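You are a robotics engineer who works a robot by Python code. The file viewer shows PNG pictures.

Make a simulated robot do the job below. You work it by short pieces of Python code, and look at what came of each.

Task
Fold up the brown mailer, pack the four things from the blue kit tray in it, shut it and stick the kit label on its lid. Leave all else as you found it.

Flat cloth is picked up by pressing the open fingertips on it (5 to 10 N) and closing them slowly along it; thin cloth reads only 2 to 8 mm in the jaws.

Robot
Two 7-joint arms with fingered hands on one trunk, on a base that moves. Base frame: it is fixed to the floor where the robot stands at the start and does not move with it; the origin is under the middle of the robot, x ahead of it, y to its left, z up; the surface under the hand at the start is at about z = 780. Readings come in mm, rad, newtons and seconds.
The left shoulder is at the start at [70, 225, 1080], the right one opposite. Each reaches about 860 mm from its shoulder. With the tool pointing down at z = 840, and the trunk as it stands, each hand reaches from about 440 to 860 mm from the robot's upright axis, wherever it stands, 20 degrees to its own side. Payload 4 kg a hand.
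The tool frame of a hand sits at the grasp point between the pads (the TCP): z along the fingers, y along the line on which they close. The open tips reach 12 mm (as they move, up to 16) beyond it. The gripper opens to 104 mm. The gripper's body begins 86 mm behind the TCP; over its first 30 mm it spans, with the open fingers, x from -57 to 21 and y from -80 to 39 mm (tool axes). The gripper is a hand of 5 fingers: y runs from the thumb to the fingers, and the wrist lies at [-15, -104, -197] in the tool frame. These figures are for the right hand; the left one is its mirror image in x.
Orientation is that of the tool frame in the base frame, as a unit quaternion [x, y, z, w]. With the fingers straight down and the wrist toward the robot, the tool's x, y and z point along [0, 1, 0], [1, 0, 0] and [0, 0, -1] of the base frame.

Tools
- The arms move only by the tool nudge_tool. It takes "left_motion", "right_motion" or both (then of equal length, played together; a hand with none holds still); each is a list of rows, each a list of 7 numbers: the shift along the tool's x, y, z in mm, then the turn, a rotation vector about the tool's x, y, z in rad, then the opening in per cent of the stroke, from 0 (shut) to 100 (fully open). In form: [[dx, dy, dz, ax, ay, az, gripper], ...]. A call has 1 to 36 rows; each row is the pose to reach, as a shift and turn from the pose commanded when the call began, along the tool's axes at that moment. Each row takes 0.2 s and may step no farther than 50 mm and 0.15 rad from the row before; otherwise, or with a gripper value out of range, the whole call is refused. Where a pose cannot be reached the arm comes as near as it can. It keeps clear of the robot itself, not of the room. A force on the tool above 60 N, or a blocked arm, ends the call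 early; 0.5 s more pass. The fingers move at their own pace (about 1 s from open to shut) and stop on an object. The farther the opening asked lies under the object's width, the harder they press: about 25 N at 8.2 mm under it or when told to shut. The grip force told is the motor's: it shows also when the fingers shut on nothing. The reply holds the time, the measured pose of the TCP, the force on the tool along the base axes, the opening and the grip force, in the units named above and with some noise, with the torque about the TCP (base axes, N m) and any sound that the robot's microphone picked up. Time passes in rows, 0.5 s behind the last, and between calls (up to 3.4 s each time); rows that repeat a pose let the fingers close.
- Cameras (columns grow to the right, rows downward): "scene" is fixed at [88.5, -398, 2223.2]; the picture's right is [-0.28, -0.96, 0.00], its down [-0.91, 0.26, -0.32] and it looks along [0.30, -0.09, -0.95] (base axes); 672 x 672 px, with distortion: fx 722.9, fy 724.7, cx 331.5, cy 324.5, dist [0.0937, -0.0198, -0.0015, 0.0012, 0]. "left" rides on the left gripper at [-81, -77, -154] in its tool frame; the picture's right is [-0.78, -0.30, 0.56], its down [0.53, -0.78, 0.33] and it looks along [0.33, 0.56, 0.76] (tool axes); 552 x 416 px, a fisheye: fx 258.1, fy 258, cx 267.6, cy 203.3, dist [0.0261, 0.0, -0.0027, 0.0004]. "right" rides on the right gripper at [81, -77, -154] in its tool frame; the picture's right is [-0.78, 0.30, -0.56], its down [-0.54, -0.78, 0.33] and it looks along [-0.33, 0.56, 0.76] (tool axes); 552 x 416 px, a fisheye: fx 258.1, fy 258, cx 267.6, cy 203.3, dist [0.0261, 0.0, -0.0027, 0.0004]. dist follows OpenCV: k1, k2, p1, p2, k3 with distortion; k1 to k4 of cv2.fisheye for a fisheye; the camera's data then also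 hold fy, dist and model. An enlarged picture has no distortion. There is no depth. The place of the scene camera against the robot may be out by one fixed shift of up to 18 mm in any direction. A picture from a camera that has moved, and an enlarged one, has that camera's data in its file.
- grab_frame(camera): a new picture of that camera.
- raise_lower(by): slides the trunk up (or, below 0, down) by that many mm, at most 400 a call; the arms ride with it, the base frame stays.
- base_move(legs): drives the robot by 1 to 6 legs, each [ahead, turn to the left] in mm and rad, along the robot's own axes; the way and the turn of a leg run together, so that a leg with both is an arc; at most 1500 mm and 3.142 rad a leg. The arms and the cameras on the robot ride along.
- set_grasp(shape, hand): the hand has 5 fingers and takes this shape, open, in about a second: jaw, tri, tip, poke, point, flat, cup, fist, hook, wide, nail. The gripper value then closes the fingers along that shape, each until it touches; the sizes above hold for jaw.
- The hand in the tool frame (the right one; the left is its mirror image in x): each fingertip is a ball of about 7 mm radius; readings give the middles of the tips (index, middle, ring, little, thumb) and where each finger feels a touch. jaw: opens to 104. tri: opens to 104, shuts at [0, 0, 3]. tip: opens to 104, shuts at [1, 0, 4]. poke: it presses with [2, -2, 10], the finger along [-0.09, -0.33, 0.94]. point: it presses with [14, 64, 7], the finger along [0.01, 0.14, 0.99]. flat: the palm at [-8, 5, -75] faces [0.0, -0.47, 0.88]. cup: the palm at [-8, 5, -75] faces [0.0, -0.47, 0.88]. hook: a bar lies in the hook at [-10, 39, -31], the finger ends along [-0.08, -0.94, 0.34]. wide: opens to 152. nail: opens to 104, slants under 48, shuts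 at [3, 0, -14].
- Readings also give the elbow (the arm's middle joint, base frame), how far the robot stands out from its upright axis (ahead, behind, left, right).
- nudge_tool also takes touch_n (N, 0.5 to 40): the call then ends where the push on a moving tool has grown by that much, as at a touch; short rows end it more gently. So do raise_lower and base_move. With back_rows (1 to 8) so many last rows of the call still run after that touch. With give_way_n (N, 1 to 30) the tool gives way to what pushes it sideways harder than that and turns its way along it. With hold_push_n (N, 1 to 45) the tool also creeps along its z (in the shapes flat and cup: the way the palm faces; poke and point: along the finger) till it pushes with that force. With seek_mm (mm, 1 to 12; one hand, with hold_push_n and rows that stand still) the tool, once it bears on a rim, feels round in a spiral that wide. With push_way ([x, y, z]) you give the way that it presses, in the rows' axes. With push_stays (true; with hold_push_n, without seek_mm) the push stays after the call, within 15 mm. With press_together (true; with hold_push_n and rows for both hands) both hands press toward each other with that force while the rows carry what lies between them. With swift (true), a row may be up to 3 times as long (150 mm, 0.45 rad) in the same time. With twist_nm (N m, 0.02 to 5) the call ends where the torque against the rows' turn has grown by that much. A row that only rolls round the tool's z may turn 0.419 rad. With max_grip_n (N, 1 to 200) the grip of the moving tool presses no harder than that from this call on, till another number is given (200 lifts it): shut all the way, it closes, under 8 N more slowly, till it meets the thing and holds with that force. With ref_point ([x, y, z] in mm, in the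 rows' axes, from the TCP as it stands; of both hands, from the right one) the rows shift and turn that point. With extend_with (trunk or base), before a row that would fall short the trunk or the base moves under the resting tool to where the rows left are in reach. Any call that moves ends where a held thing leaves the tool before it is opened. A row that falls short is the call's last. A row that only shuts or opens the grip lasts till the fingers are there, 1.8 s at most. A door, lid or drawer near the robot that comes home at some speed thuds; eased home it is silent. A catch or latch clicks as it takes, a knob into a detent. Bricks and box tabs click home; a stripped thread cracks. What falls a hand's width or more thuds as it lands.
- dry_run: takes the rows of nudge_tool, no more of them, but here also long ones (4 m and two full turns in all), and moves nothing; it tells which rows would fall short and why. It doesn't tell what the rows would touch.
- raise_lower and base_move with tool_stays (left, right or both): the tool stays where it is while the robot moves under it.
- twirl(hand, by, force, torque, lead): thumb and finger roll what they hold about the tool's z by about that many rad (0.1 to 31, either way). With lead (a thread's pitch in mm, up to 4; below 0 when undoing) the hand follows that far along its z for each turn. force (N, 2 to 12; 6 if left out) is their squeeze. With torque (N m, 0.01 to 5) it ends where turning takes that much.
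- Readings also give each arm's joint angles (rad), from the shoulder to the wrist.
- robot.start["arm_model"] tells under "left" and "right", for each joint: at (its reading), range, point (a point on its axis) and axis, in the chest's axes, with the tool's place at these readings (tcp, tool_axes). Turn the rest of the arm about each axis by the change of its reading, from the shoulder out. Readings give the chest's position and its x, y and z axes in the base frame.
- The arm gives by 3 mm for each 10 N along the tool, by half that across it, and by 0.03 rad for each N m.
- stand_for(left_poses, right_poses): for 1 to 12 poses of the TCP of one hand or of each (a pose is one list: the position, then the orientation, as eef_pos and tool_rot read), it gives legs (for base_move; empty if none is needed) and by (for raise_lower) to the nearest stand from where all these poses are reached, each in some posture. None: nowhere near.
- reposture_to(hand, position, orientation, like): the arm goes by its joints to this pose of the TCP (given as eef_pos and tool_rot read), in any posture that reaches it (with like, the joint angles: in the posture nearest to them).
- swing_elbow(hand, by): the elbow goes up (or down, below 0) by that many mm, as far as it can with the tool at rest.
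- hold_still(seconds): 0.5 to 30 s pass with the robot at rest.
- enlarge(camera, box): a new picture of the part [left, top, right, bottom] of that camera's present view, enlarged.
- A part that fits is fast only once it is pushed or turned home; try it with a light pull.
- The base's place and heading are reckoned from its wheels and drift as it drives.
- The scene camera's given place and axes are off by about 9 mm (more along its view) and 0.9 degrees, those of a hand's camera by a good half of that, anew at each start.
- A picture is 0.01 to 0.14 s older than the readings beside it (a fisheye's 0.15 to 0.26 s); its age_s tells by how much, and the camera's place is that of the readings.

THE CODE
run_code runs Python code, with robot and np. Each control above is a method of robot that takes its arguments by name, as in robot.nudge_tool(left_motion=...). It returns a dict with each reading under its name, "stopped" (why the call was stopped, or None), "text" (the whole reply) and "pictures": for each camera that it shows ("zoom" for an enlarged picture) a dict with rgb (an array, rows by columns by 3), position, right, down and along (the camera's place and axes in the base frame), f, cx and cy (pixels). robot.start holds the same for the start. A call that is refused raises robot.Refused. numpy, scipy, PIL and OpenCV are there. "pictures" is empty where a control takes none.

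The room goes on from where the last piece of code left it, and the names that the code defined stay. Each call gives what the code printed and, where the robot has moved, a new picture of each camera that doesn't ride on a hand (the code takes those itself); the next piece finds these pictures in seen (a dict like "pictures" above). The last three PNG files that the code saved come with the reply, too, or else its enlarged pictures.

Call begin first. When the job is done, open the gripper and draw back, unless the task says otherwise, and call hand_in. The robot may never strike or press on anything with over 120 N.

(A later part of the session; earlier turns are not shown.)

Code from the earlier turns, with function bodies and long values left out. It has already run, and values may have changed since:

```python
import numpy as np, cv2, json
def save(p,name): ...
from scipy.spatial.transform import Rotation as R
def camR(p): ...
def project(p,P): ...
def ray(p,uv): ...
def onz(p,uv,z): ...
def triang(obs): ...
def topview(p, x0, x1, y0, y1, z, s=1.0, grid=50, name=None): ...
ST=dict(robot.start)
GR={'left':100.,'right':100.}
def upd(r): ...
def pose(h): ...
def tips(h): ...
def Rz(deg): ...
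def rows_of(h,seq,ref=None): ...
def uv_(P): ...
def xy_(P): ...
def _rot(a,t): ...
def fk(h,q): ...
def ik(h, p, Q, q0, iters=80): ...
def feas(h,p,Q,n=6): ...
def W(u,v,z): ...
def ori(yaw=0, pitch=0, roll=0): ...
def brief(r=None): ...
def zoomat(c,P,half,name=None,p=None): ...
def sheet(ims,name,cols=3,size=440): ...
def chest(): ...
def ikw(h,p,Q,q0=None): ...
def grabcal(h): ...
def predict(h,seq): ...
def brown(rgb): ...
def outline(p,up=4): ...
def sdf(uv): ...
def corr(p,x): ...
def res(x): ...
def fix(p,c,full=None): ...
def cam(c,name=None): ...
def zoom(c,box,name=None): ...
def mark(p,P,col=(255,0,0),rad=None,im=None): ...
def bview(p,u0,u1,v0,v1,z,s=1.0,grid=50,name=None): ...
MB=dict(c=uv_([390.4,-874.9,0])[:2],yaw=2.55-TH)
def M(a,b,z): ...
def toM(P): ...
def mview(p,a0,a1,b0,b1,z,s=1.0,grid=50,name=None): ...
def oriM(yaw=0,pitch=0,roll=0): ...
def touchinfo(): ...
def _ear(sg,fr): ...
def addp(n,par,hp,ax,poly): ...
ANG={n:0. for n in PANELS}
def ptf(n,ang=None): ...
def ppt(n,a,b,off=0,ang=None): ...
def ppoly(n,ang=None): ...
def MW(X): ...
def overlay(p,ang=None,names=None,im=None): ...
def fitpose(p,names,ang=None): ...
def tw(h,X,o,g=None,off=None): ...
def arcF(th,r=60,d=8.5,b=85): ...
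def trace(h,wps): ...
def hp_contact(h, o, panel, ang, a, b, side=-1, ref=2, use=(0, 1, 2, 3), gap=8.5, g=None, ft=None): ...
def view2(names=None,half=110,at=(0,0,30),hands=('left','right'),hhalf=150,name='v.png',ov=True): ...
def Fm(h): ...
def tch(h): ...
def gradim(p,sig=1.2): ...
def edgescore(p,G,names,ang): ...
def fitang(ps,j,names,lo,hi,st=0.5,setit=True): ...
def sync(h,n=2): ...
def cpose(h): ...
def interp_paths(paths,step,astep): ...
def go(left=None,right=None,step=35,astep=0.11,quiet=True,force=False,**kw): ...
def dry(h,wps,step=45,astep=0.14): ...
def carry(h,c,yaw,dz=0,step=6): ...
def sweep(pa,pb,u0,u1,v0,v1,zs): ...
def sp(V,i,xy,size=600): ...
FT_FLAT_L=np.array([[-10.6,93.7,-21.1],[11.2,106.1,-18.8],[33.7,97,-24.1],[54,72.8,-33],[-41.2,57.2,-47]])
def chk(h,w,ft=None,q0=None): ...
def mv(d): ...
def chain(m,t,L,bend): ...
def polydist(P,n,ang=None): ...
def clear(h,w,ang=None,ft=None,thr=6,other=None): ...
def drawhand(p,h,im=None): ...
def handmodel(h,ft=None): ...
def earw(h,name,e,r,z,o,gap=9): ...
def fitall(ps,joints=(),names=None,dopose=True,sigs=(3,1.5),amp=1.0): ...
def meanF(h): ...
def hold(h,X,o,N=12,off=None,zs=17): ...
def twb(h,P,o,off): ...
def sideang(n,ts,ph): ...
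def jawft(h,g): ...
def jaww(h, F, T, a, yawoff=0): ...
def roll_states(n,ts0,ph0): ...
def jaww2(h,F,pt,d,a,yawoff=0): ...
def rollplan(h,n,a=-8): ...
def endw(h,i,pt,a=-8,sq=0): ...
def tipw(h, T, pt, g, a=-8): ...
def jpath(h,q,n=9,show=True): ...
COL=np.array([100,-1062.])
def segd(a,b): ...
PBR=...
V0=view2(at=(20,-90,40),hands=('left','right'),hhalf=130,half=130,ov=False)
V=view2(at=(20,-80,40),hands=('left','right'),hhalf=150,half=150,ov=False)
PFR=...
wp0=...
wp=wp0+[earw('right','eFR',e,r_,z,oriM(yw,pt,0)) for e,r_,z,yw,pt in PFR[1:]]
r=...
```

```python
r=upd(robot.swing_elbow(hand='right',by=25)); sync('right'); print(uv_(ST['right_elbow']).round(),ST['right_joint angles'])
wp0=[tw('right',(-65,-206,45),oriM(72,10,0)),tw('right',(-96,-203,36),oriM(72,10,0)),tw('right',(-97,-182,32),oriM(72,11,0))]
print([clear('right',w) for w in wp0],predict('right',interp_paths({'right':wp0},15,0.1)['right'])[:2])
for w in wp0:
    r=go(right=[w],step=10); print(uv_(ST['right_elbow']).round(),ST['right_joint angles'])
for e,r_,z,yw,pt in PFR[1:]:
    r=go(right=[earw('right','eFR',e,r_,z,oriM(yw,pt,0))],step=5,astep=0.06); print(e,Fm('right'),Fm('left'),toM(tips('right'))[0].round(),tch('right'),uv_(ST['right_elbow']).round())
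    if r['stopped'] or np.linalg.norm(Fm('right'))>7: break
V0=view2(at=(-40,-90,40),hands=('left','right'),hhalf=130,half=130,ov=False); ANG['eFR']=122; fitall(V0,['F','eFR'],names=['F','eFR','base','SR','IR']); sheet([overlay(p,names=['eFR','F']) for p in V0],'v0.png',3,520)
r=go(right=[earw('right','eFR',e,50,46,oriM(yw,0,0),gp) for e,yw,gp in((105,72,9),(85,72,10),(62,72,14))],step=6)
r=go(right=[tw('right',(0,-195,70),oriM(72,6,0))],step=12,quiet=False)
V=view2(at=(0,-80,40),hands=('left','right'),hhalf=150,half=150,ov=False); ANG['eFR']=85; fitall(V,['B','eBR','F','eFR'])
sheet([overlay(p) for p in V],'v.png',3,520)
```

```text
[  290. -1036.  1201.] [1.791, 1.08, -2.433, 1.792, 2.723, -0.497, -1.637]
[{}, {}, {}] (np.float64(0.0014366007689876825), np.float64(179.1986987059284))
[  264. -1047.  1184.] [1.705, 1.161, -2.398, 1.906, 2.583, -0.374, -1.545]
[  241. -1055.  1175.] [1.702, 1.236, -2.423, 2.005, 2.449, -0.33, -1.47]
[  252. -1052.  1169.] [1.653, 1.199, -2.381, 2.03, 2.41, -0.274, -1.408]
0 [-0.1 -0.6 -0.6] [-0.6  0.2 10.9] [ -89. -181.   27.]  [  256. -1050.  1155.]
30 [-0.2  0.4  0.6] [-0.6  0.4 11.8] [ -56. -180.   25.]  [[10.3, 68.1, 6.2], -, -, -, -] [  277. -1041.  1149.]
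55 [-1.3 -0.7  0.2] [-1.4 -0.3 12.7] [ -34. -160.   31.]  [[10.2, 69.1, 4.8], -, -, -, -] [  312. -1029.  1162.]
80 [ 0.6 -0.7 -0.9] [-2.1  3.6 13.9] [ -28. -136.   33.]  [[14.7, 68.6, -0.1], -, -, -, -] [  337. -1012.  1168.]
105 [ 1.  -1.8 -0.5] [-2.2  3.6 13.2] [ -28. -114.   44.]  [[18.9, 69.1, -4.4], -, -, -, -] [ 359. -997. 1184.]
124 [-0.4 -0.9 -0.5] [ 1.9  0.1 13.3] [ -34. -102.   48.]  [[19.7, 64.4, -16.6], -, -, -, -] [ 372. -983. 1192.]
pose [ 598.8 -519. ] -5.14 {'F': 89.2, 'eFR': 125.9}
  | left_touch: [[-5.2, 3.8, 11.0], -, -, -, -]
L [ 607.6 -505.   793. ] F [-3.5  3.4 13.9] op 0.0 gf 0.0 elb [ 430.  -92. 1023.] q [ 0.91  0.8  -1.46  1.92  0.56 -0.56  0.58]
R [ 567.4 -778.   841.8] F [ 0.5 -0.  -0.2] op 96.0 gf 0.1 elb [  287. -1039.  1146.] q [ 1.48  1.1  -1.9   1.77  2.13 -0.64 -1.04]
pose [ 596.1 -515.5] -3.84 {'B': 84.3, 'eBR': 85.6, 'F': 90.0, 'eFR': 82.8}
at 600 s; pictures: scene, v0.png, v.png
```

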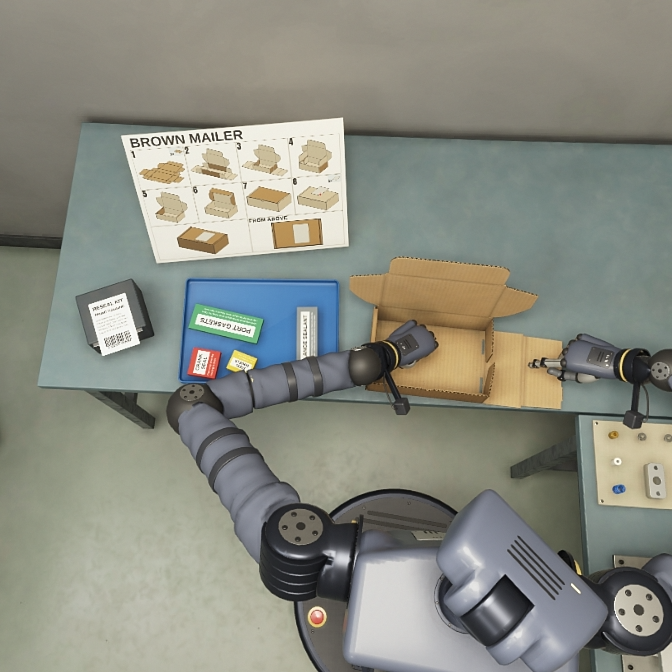

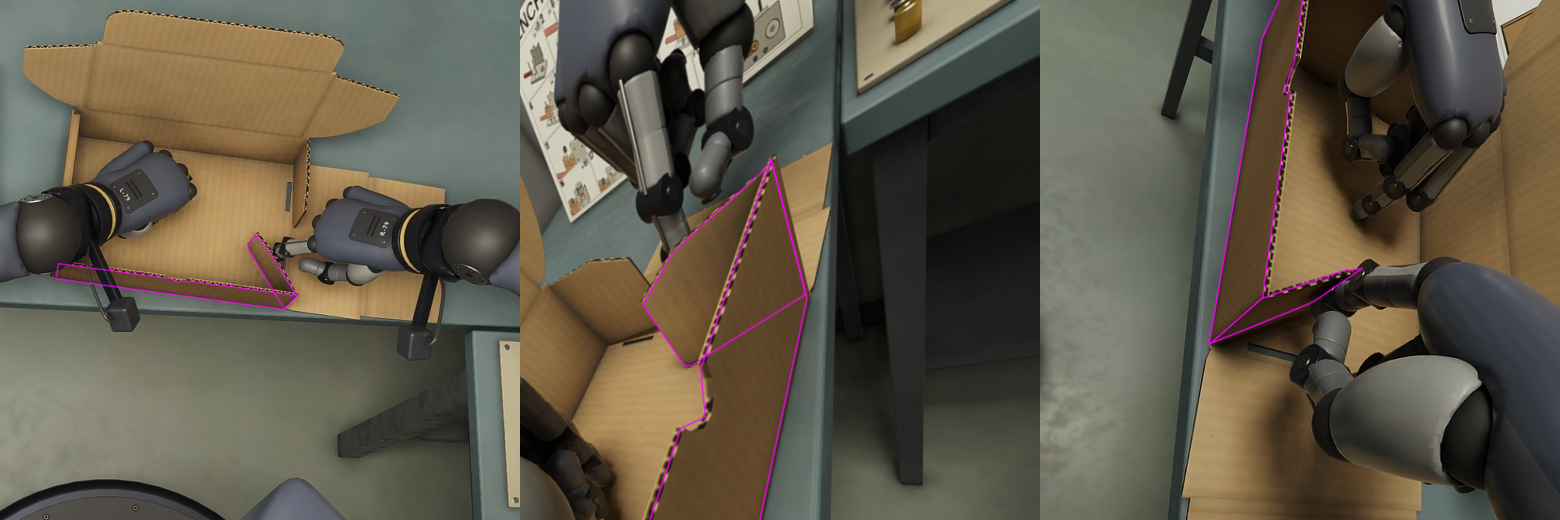

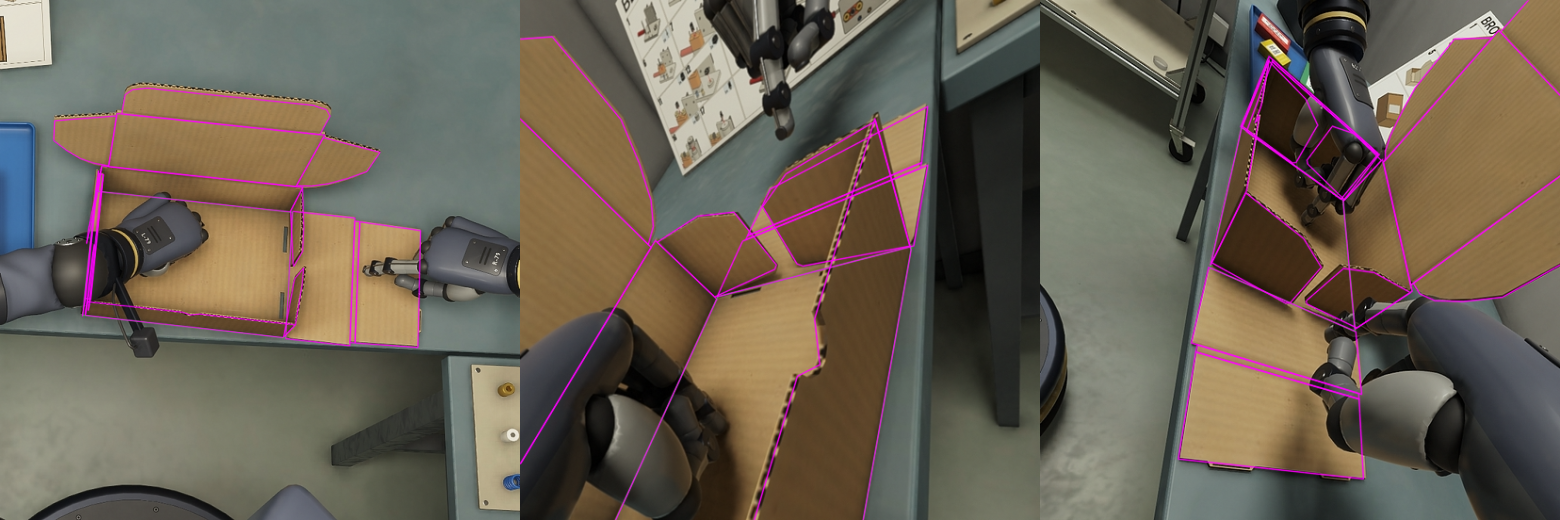

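```python
p0,q0=cpose('left')
r=go(left=[(p0+[0,0,40],q0,0),(M(-20,10,130),oriM(-30,5,0),0)],step=15)
r=go(right=[tw('right',(0,-260,110),oriM(75,8,0))],step=15)
upd(robot.set_grasp(shape='jaw',hand='left')); GR['left']=100
upd(robot.set_grasp(shape='flat',hand='right')); GR['right']=0; sync('left'); sync('right')
FT_FLAT_R=FT_FLAT_L*[-1,1,1]; MIDR=FT_FLAT_R[1]
V=view2(at=(0,-40,40),hands=('left',),half=190,hhalf=170,ov=False); fitall(V,['F','B'])
orr=oriM(86,12,0)
wr=[tw('right',(-8,-298,70),orr,off=MIDR),tw('right',(-8,-298,12),orr,off=MIDR)]
ol=oriM(-8,0,0)
wl=[(M(-77,-78,125),ol,36),(M(-77,-78,50),ol,36)]
for w in wr: chk('right',w,FT_FLAT_R); print(clear('right',w,ft=FT_FLAT_R))
for w in wl: chk('left',w); print(clear('left',w,ft=jawft('left',36),other=wr[1][:2]))
dry('left',wl); dry('right',wr)
```

```text
pose [ 595.6 -515. ] -3.11 {'F': 88.7, 'B': 83.1}
  q [ 1.29  1.15 -1.77  1.29  2.54 -1.15 -1.85] e 0.0 elb [  268. -1044.  1122.] wrist [  545. -1054.   981.] camM [-114. -498.  164.] tips [[-31, -309, 70], [-8, -298, 70], [14, -310, 73], [32, -336, 77], [-64, -348, 87]]
{}
  q [ 1.17  1.06 -1.78  1.16  2.6  -1.12 -1.98] e 0.001 elb [  287. -1031.  1094.] wrist [  545. -1054.   923.] camM [-114. -498.  106.] tips [[-31, -309, 12], [-8, -298, 12], [14, -310, 15], [32, -336, 19], [-64, -348, 29]]
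{'table:i2': 4, 'table:m2': 4}
  q [ 1.06  0.22 -1.37  2.14  0.49 -1.92  1.49] e 0.001 elb [ 500. -269. 1011.] wrist [ 415. -554. 1103.] camM [-165. -147.  279.] tips [[-20, -92, 122], [-17, -76, 122], [-14, -59, 125], [-14, -43, 144], [-135, -70, 123]]
{}
  q [ 0.92  0.26 -1.47  2.06  0.31 -1.77  1.48] e 0.001 elb [ 473. -254.  972.] wrist [ 415. -554. 1028.] camM [-165. -147.  204.] tips [[-20, -92, 47], [-17, -76, 46], [-14, -59, 50], [-14, -43, 69], [-135, -70, 48]]
{}
every row is in reach
every row is in reach
at 609 s; pictures: scene, v.png
```

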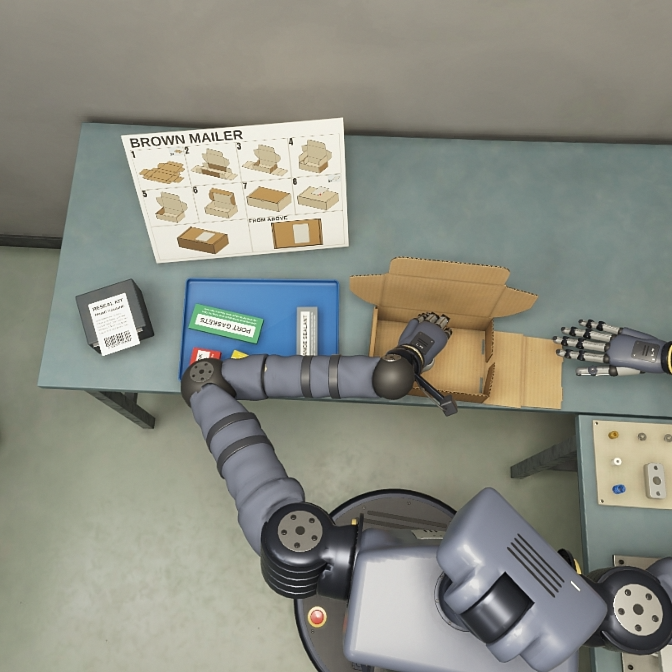

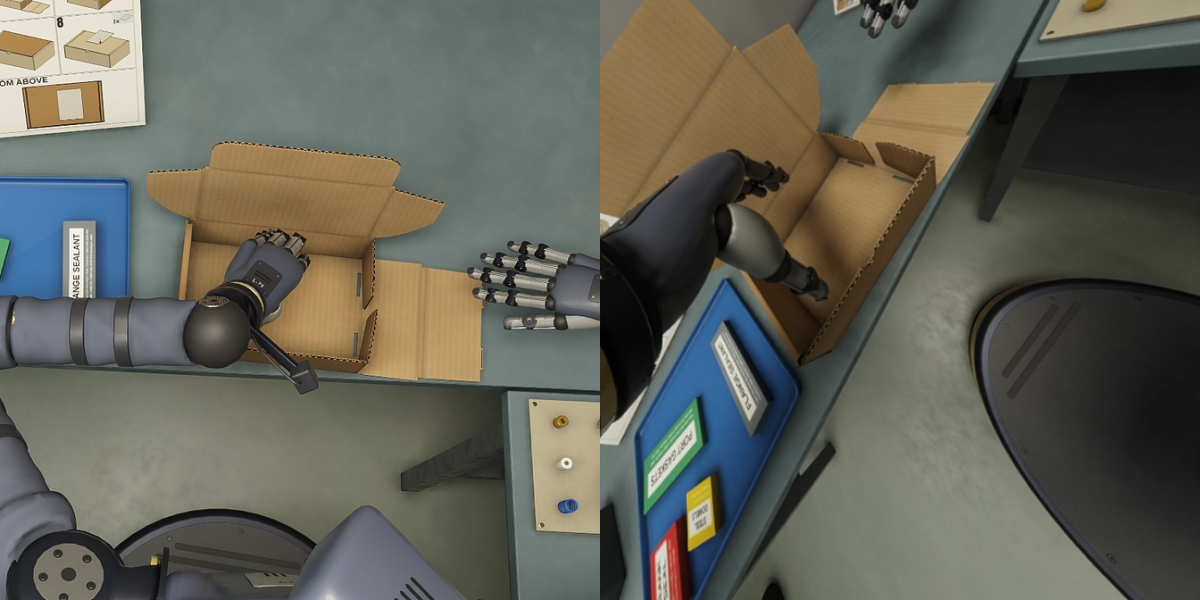

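```python
r=go(right=wr,step=15); print(uv_(ST['right_elbow']).round(),toM(tips('right')).round().tolist())
r=go(left=wl[:1],step=20); r=go(left=wl[1:],step=10,touch_n=4)
r=go(left=[(wl[1][0],ol,g) for g in(22,10,0,0)],max_grip_n=20); print(meanF('left'),ST['left_opening'],ST['left_gripper_force'],tch('left'))
p0,q0=cpose('left'); PINCH=(p0.copy(),q0); ax=mv([1,0,0])
Rr=R.from_rotvec(-ax*np.radians(8))
piv=MW([78,120,0]); p1=piv+Rr.apply(p0-piv)+[0,0,6]; print(toM(p1))
r=go(left=[(p1,Rr*q0,0)],step=5,astep=0.03); print(meanF('left'))
V=view2(at=(0,-200,30),hands=('left','right'),half=190,hhalf=130,ov=False)
```

```text
[  284. -1031.  1090.] [[-32.0, -307.0, 10.0], [-8.0, -295.0, 12.0], [12.0, -305.0, 15.0], [33.0, -331.0, 22.0], [-64.0, -346.0, 29.0]]
[ 0.3 -0.5 -0. ] 1.3 20.1  [[-6.9, 1.7, 4.9], [9.6, -0.6, 2.8], [27.2, -2.5, 1.5], -, [-0.5, -2.2, 2.6]]
[-77.   -69.11  83.07]
[ 0.2  0.1 -0.3]
at 622 s; pictures: scene, v.png
```

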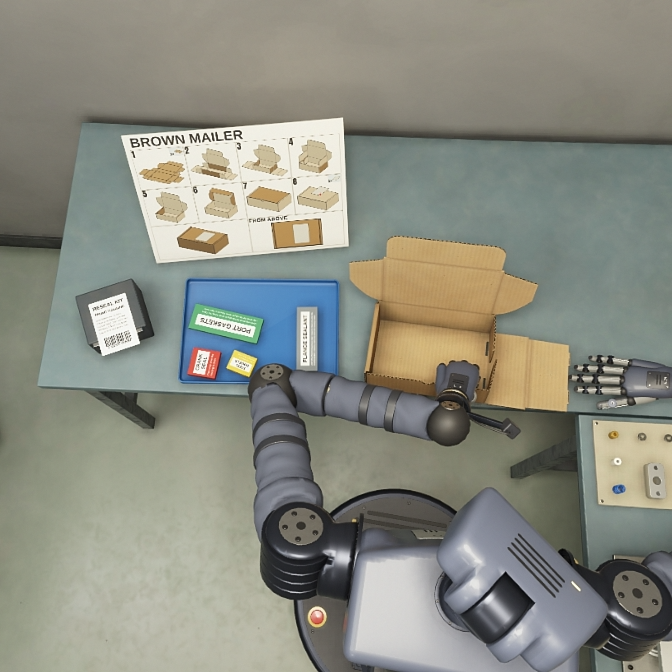

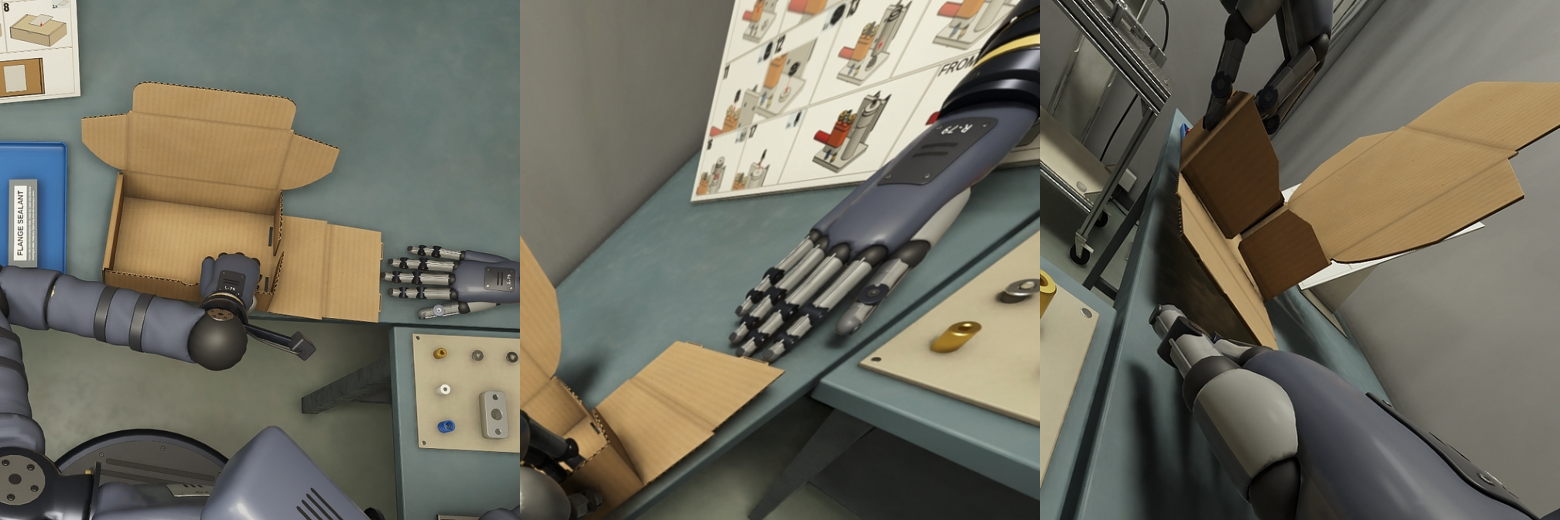

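```python
r=go(right=[tw('right',(-8,-238,12),orr,off=MIDR)],step=5,touch_n=2.5); print(Fm('right'),tch('right'),toM(tips('right'))[1])
p0,q0=PINCH
r=go(left=[(p0+[0,0,3],q0,0)],step=5,astep=0.03); print(meanF('left'),Fm('right'),tch('right'))
p0,q0=cpose('left')
r=go(left=[(p0,q0,12),(p0,q0,26),(p0,q0,36)]); r=go(left=[(p0+[0,0,75],q0,36),(M(-10,20,135),oriM(-40,8,0),36)],step=15)
upd(robot.set_grasp(shape='poke',hand='left')); GR['left']=0; sync('left')
V=view2(at=(0,-60,30),hands=('left','right'),half=190,hhalf=170,ov=False); fitall(V[:2],['F','B'],names=['base','F','B','lid','T','SL','wL','wR'],sigs=(5,3,1.5))
sheet([overlay(p) for p in V],'v.png',3,520)
```

```text
[-0.3 -0.6 -0.5]  [-, -, [-31.8, 93.1, -37.1], -, -] [  -8.45 -237.01    9.36]
[0.2 0.7 0.1] [-1.4 -0.  -1. ]  [-, [-10.2, 84.2, -53.3], -, -, -]
pose [ 587.7 -496.4] 4.32 {'F': 79.1, 'B': 104.0}
at 635 s; pictures: scene, v.png
```

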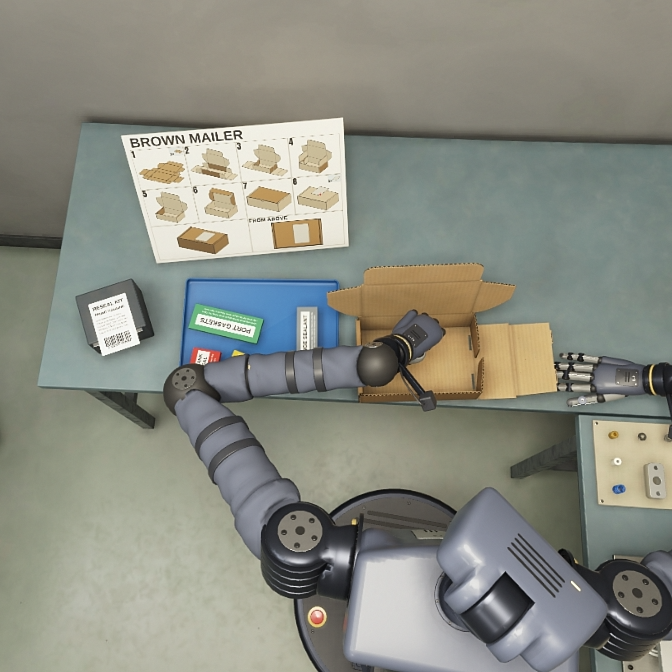

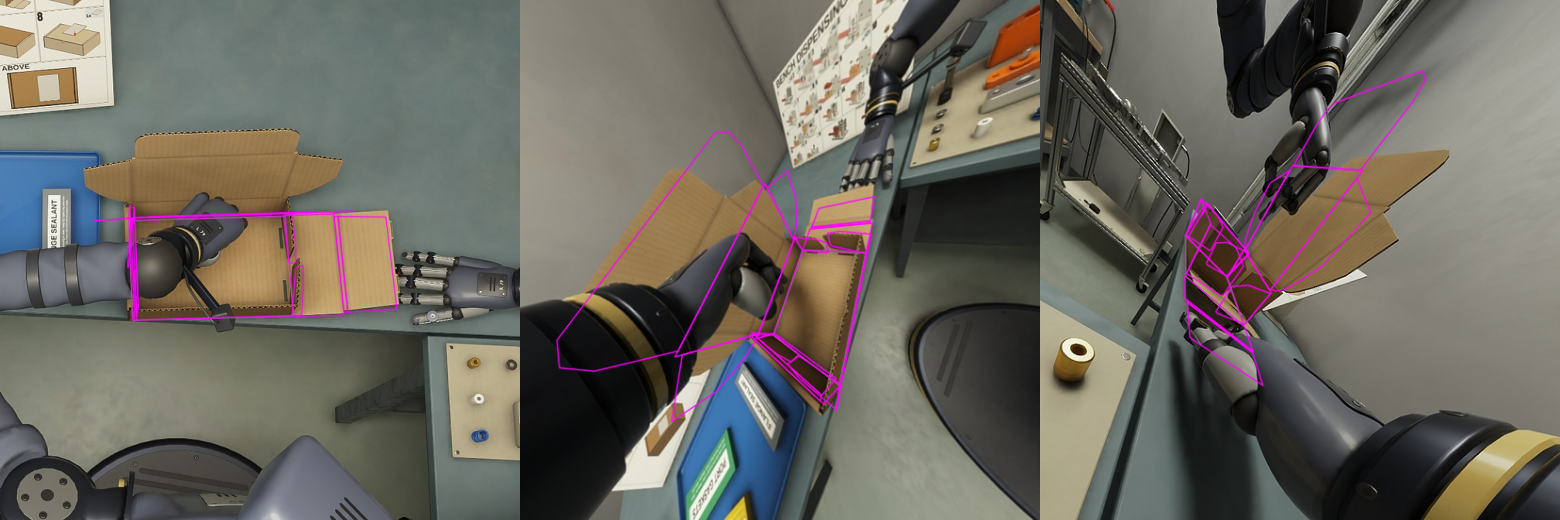

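```python
print(meanF('right'),tch('right'),uv_(tips('right')).round().tolist())
ANG['F']=88; ANG['B']=83
a=zoomat('scene',tips('right')[1],40); b=zoomat('left',tips('right')[1],35); c=zoomat('right',tips('right')[1],70); d=zoomat('scene',M(0,0,40),110)
sheet([mark(a,tips('right'),rad=7),mark(b,tips('right'),rad=7),mark(c,tips('right'),rad=7),d],'v.png',2,600)
```

```text
[ 0.4 -0.3 -0.1]  [-, [-10.4, 91.8, -46.0], -, -, -] [[550.0, -762.0, 791.0], [574.0, -752.0, 791.0], [594.0, -763.0, 795.0], [613.0, -790.0, 801.0], [516.0, -800.0, 808.0]]
at 636 s; pictures: scene, v.png
```

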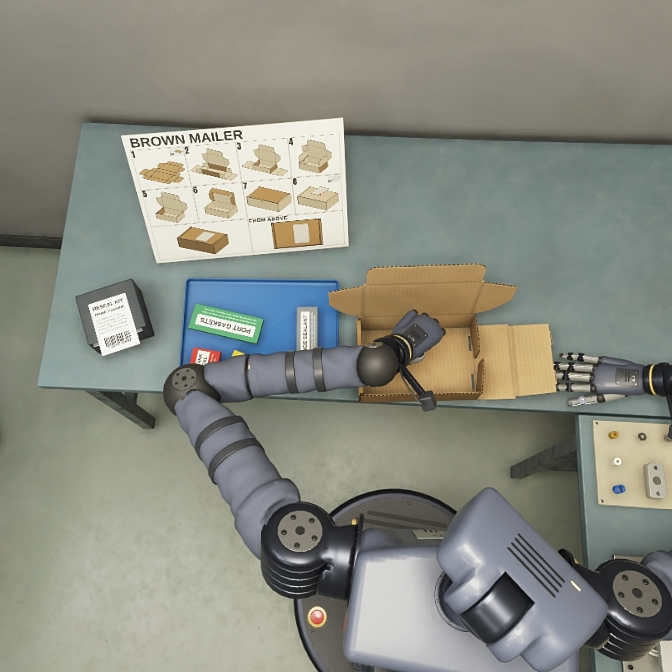

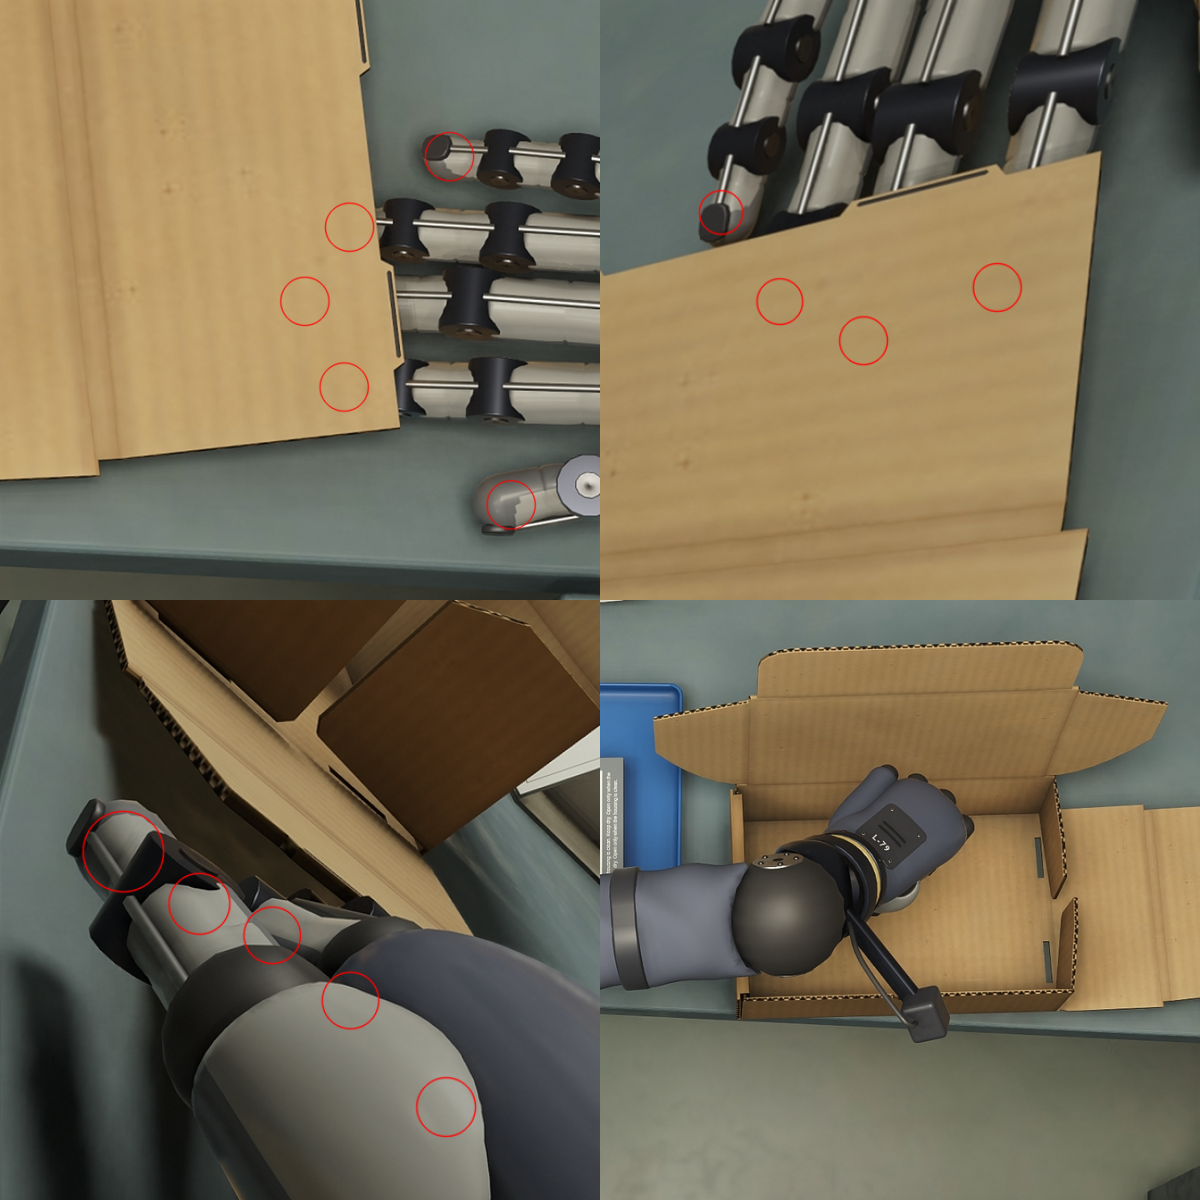

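```python
MB['c']=np.array([588.,-494]); MB['yaw']=4.3
o=oriM(-50,16,0)
r=go(left=[tw('left',(8,15,100),o),tw('left',(8,15,35),o)],step=15)
hold('left',(8,15),o,12,zs=22)
ANG.update(sideang('R',8,4))
V=view2(at=(0,-60,30),hands=('left','right'),half=170,hhalf=170,ov=False); fitall(V[:2],['F','B','SR'],names=['base','F','B','lid','T','SL','wL','wR','SR','IR','eFR','eBR'],sigs=(4,2,1.5))
sheet([overlay(p) for p in V],'v.png',3,520); print(toM(tips('right')).round().tolist(),tch('right'))
```

```text
STOPPED: stopped in row 8 (left hand): the force on the tool changed by as much as was asked; the commanded pose now li
hold left [-2.6 20.5  9.4] [-2.7  1.1 11.7]  [[-7.1, -8.6, 6.5], -, -, -, -]
pose [ 584.8 -484.2] 3.81 {'F': 90.4, 'B': 83.0, 'SR': 7.1}
[[-53.0, -275.0, 11.0], [-28.0, -266.0, 14.0], [-8.0, -279.0, 15.0], [8.0, -306.0, 23.0], [-90.0, -310.0, 30.0]]  [-, [-8.8, 102.6, -35.3], -, -, -]
at 648 s; pictures: scene, v.png
```

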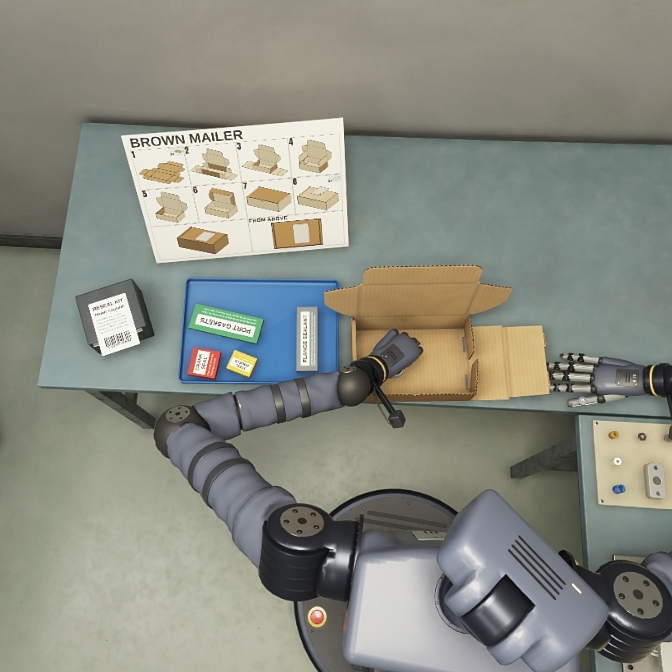

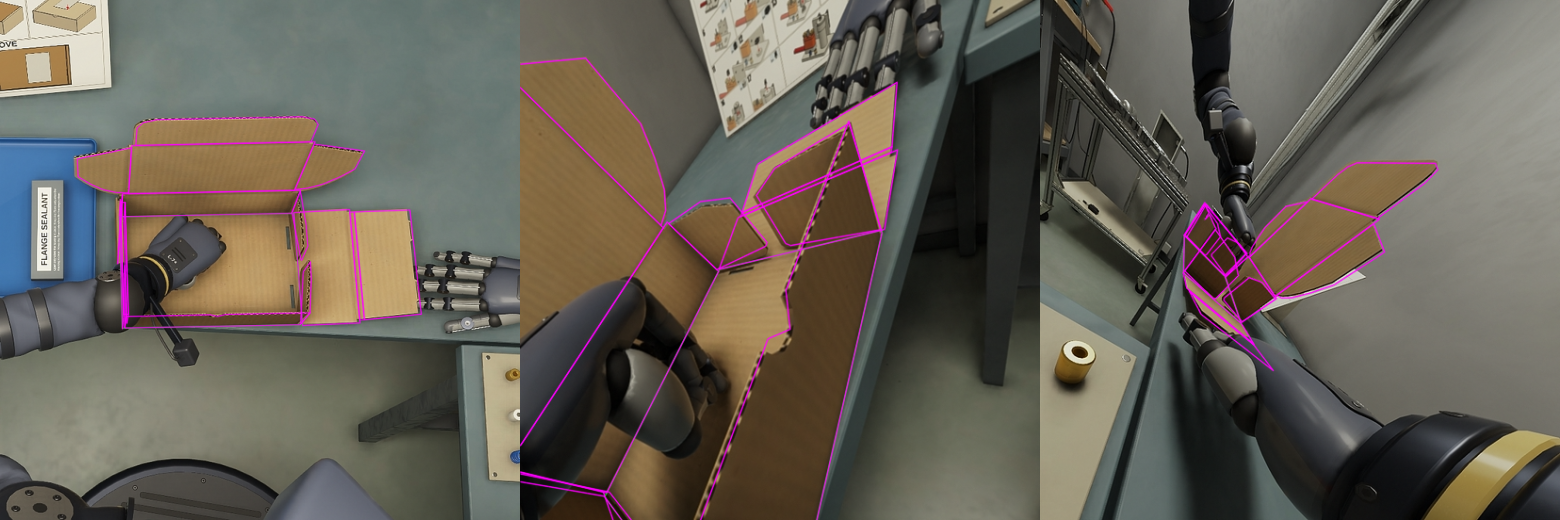

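```python
r=go(right=[tw('right',(-20,-245,22),oriM(83,12,0),off=MIDR),tw('right',(-12,-232,40),oriM(86,13,0),off=MIDR)],step=5,touch_n=4); print(Fm('right'),tch('right'),Fm('left'))
for ts,ph,pt in((30,10,12),(45,14,10),(60,18,6),(75,22,2),(86,30,0),(90,45,-3)):
    w=hp_contact('right',oriM(88,pt,0),'IR',sideang('R',ts,ph),-10,-248,ref=1,ft=FT_FLAT_R)
    c=clear('right',w,sideang('R',ts,ph),FT_FLAT_R)
    r=go(right=[w],step=6); print(ts,ph,Fm('right'),Fm('left'),toM(tips('right'))[1].round(),tch('right'),c,uv_(ST['right_elbow']).round(),ST['right_joint angles'])
    if r['stopped'] or np.linalg.norm(Fm('right'))>7: break
ANG.update(sideang('R',ts,ph))
V=view2(at=(0,-110,50),hands=('left','right'),hhalf=150,half=140,ov=True,names=['SR','IR','base','eFR','eBR'])
```

```text
[ 0.5 -1.3 -0.5]  [-, -, [-31.8, 89.6, -43.3], -, -] [-3.7  3.3 11.9]
30 10 [-0.2 -0.4 -1.5] [-2.5  4.2 12.1] [ -12. -232.   62.]  [-, [-6.8, 109.5, -25.3], -, -, -] {'IR:m2': 0, 'IR:r2': 4, 'IR:m1': 5} [  327. -1011.  1101.] [1.241, 0.939, -1.693, 1.283, 2.436, -1.127, -1.77]
45 14 [-0.4 -0.1 -0.8] [ 0.1 -0.5 11.3] [ -14. -210.   94.]  [-, [-5.8, 113.6, -18.5], -, -, -] {'IR:m2': 0} [  318. -1017.  1121.] [1.318, 0.974, -1.695, 1.433, 2.358, -1.084, -1.616]
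60 18 [-0.4 -0.5  0. ] [ 3.8 -2.6 11.6] [ -12. -178.  116.]  [-, [-5.9, 114.5, -19.2], -, -, -] {'IR:m2': 0} [  327. -1014.  1141.] [1.431, 0.958, -1.752, 1.56, 2.278, -1.033, -1.435]
75 22 [-0.5 -1.2 -0.7] [-0.8  0.1 10.8] [ -11. -145.  125.]  [-, [-6.1, 113.7, -18.1], -, -, -] {'IR:m2': 0} [  344. -1010.  1150.] [1.501, 0.911, -1.773, 1.655, 2.171, -0.993, -1.246]
86 30 [-0.1 -0.4 -0.5] [-1.   1.2 12.6] [ -13. -109.  132.]  [-, [-5.6, 118.1, -25.6], -, -, -] {'IR:m2': 0} [  358. -1000.  1161.] [1.541, 0.855, -1.812, 1.71, 2.11, -0.939, -1.119]
90 45 [-0.5 -1.1  0.9] [-1.6  0.6 11.3] [-12. -86. 130.]  [-, [-8.0, 119.2, -25.4], -, -, -] {'IR:m2': 0} [ 375. -984. 1169.] [1.564, 0.801, -1.831, 1.735, 2.044, -0.916, -1.016]
at 661 s; pictures: scene, v.png
```

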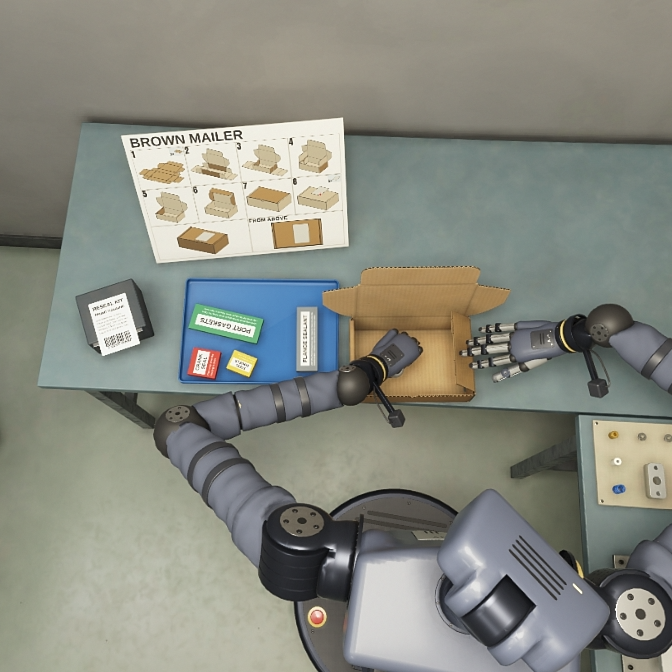

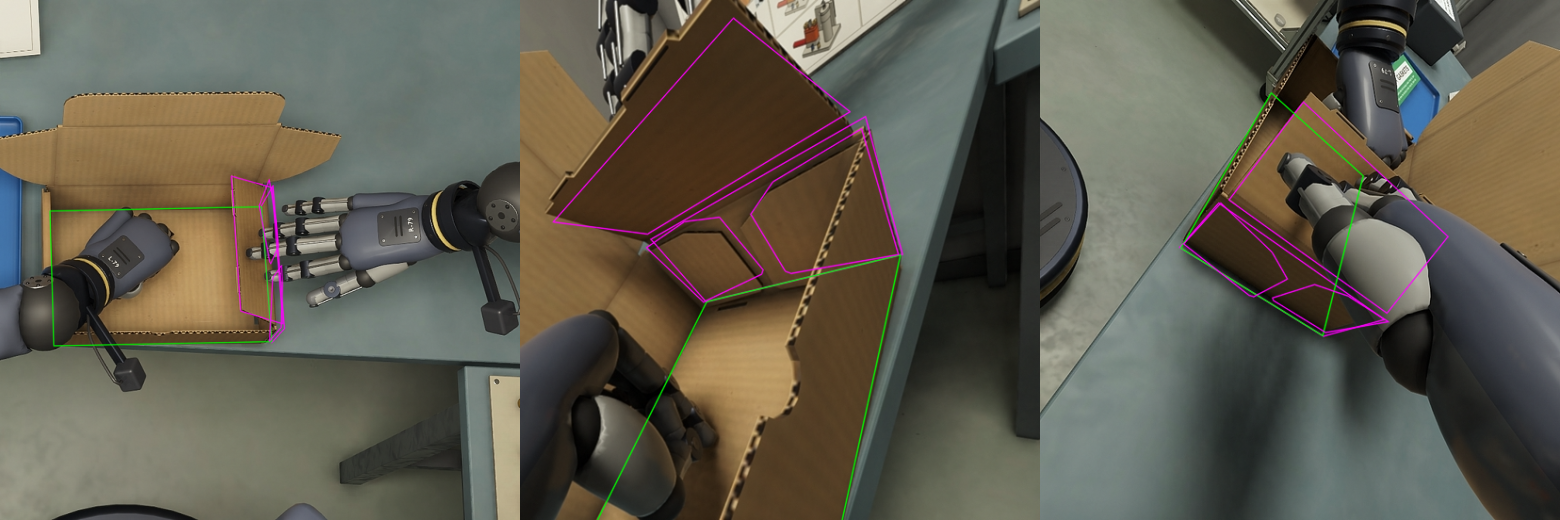

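```python
fitall(V,['sR','IR'],names=['base','F','B','lid','T','SL','wL','wR','SR','IR'],sigs=(4,2,1.5))
for ts,ph,pt in((90,65,-8),(90,85,-12),(90,105,-15),(90,118,-24),(90,130,-32)):
    w=hp_contact('right',oriM(90,pt,0),'IR',sideang('R',ts,ph),-7,-253,ref=1,ft=FT_FLAT_R)
    c=clear('right',w,sideang('R',ts,ph),FT_FLAT_R)
    if any(k.startswith('HAND') and v<6 for k,v in c.items()): print('too near',c); break
    r=go(right=[w],step=5); print(ts,ph,Fm('right'),Fm('left'),toM(tips('right'))[1].round(),tch('right'),c)
    if r['stopped'] or np.linalg.norm(Fm('right'))>8: break
ANG.update(sideang('R',ts,ph))
V=view2(at=(0,-100,50),hands=('left','right'),hhalf=120,half=120,ov=True,names=['SR','IR','base'],name='v0.png')
```

```text
pose [ 582.9 -476.9] 3.56 {'sR': 21.0, 'IR': 17.0}
90 65 [-0.7 -2.4  1.9] [-0.7  0.4 11.6] [ -8. -78. 109.]  [-, [-10.0, 108.3, -12.8], -, -, -] {'IR:m2': 0}
90 85 [-1.4 -1.6  1.1] [-0.5  1.  12.5] [ -6. -67.  96.]  [-, [-11.3, 108.2, -15.5], -, -, -] {'IR:m2': 0, 'IR:i2': 6}
90 105 [0.1 0.4 2.1] [ 0.4  1.7 11.2] [ -7. -63.  78.]  [[10.4, 92.5, -14.4], [-10.8, 107.0, -15.1], -, -, -] {'IR:m2': 0, 'IR:i2': 2, 'IR:r2': 5}
90 118 [-0.3  0.1  1. ] [-0.6 -0.5 11.5] [ -9. -65.  64.]  [-, [-10.8, 107.3, -15.0], -, -, -] {'IR:m2': 0, 'IR:i2': 1, 'IR:r2': 5}
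90 130 [-0.3  0.6  2.1] [-1.2  0.4 11.8] [ -9. -71.  54.]  [-, [-9.3, 106.1, -14.0], -, -, -] {'IR:m2': 0, 'IR:i2': 1, 'IR:r2': 4}
at 667 s; pictures: scene, v0.png
```

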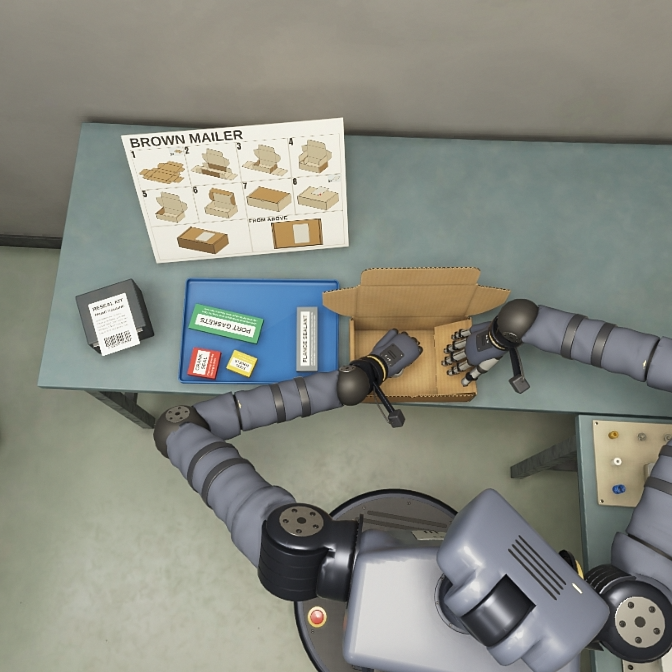

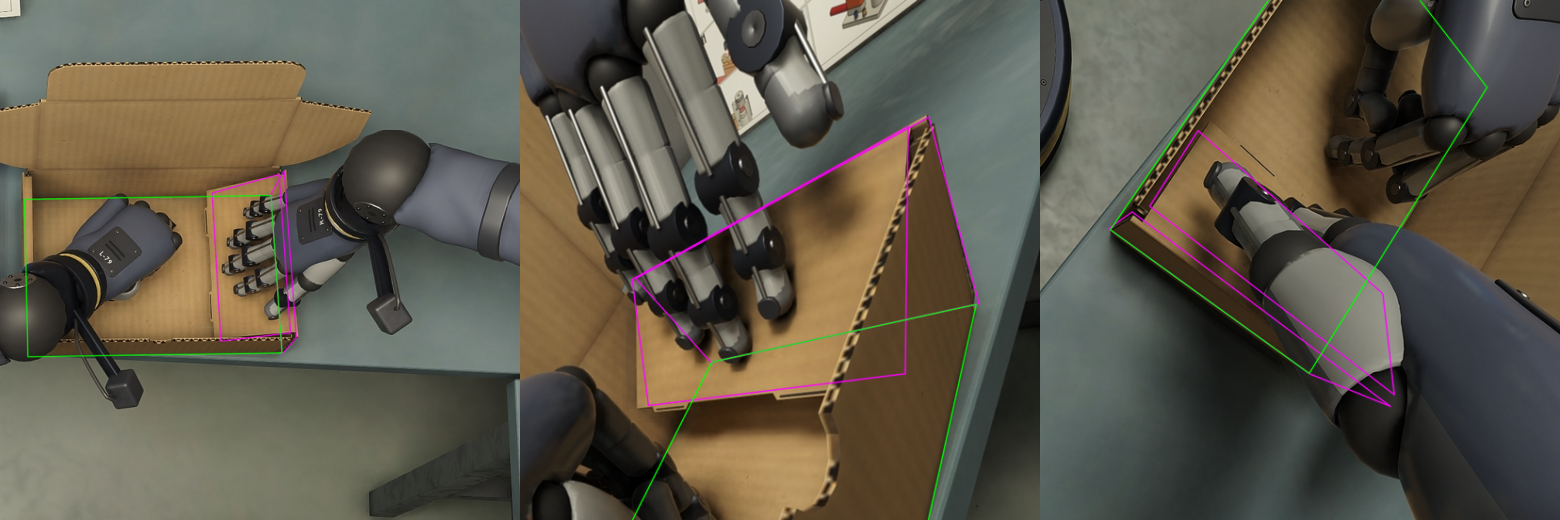

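```python
wp=[hp_contact('right',oriM(90,pt,0),'IR',sideang('R',ts,ph),-8,-252,ref=1,ft=FT_FLAT_R) for ts,ph,pt in((90,105,-18),(88,80,-10),(78,62,-3),(64,52,3),(52,42,6))]
r=go(right=wp,step=8); print(Fm('right'),tch('right'))
r=go(right=[tw('right',(-8,-215,150),oriM(88,8,0),off=MIDR)],step=12)
upd(robot.set_grasp(shape='jaw',hand='right')); GR['right']=100; sync('right')
p0,q0=cpose('left'); r=go(left=[(p0+[0,0,22],q0,0)],step=6)
o=oriM(-45,20,0); w=tw('left',(12,32,9),o); print(clear('left',w,thr=10))
r=go(left=[tw('left',(12,32,32),o)],step=8); hold('left',(12,32),o,11)
ANG.update(sideang('R',66,72))
V=view2(at=(0,-80,50),hands=('left','right'),hhalf=160,half=150,ov=False); fitall(V,['SR','sR','IR','B'],names=['base','F','B','lid','T','SL','wL','wR','SR','IR'],sigs=(4,2,1.5))
sheet([overlay(p,names=['SR','IR','base']) for p in V],'v.png',3,520)
RP=rollplan('right','R'); q=None
for ts,ph,w in RP:
    q,e,pts=ikw('right',w[0],w[1],q)
    print(round(ts),round(ph),'g',round(w[2]),q,round(e,3),pts[3].round(),pts[5].round(),{k:v for k,v in clear('right',w,sideang('R',ts,ph),jawft('right',w[2])).items() if v<1 or 'HAND' in k})
dry('right',[w for _,_,w in RP])
```

```text
[-0.1 -0.9 -0.1] 
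{'base:i2': 0, 'table:i2': 2, 'SL:flange': 9, 'sL:flange': 9, 'IL:flange': 9}
STOPPED: stopped in row 6 (left hand): the force on the tool changed by as much as was asked; the commanded pose now li
hold left [11.6 32.5  9.6] [-2.   2.1 11. ]  [[-4.5, 4.1, 11.5], -, -, -, -]
pose [ 582.9 -473.4] 3.47 {'SR': 64.5, 'sR': 35.0, 'IR': 42.8, 'B': 83.4}
64 78 g 87 [ 1.09  0.77 -1.51  1.37  2.81 -1.08 -1.85] 0.0 [ 351. -975. 1056.] [ 613. -847.  949.] {}
70 84 g 74 [ 1.07  0.72 -1.52  1.38  2.8  -1.01 -1.86] 0.0 [ 359. -963. 1047.] [ 611. -819.  937.] {'IR:m2': -1, 'IR:i2': 0}
84 95 g 62 [ 1.18  0.68 -1.64  1.48  2.65 -0.83 -1.69] 0.001 [ 380. -955. 1069.] [ 608. -772.  964.] {'IR:m2': -1, 'IR:i2': 0}
90 110 g 54 [ 1.38  0.61 -1.84  1.56  2.46 -0.69 -1.42] 0.002 [ 408. -939. 1113.] [ 605. -729.  997.] {'eFR:t2': -6, 'IR:m2': -1, 'SR:t2': 0, 'IR:i2': 0}
90 125 g 48 [ 1.51  0.54 -1.98  1.59  2.35 -0.64 -1.24] 0.0 [ 427. -921. 1145.] [ 604. -703. 1013.] {'eFR:t2': -6, 'IR:i2': -1, 'IR:m2': -1, 'SR:t2': 0}
90 140 g 39 [ 1.56  0.49 -2.05  1.59  2.3  -0.62 -1.17] 0.0 [ 435. -910. 1158.] [ 603. -692. 1014.] {'eFR:t2': -6, 'eFR:t1': -3, 'IR:i2': -1, 'IR:m2': -1, 'SR:t2': 0, 'SR:t1': 0}
90 155 g 28 [ 1.54  0.5  -2.05  1.58  2.3  -0.62 -1.19] 0.001 [ 433. -912. 1153.] [ 603. -698. 1006.] {'eFR:t2': -6, 'eFR:t1': -5, 'IR:i2': -1, 'IR:m2': -1, 'SR:t2': 0}
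90 168 g 18 [ 1.53  0.51 -2.04  1.57  2.3  -0.63 -1.21] 0.0 [ 431. -915. 1150.] [ 604. -703. 1002.] {'eFR:t2': -6, 'eFR:t1': -3, 'IR:i2': -1, 'IR:m2': -1, 'SR:t2': 0}
90 180 g 8 [ 1.52  0.52 -2.04  1.57  2.3  -0.63 -1.22] 0.0 [ 429. -918. 1149.] [ 604. -708. 1001.] {'eFR:t2': -6, 'eFR:t1': -2, 'SR:t2': 0, 'IR:i2': 0, 'IR:m2': 0, 'IR:r2': 0}
every row is in reach
at 685 s; pictures: scene, v.png
```

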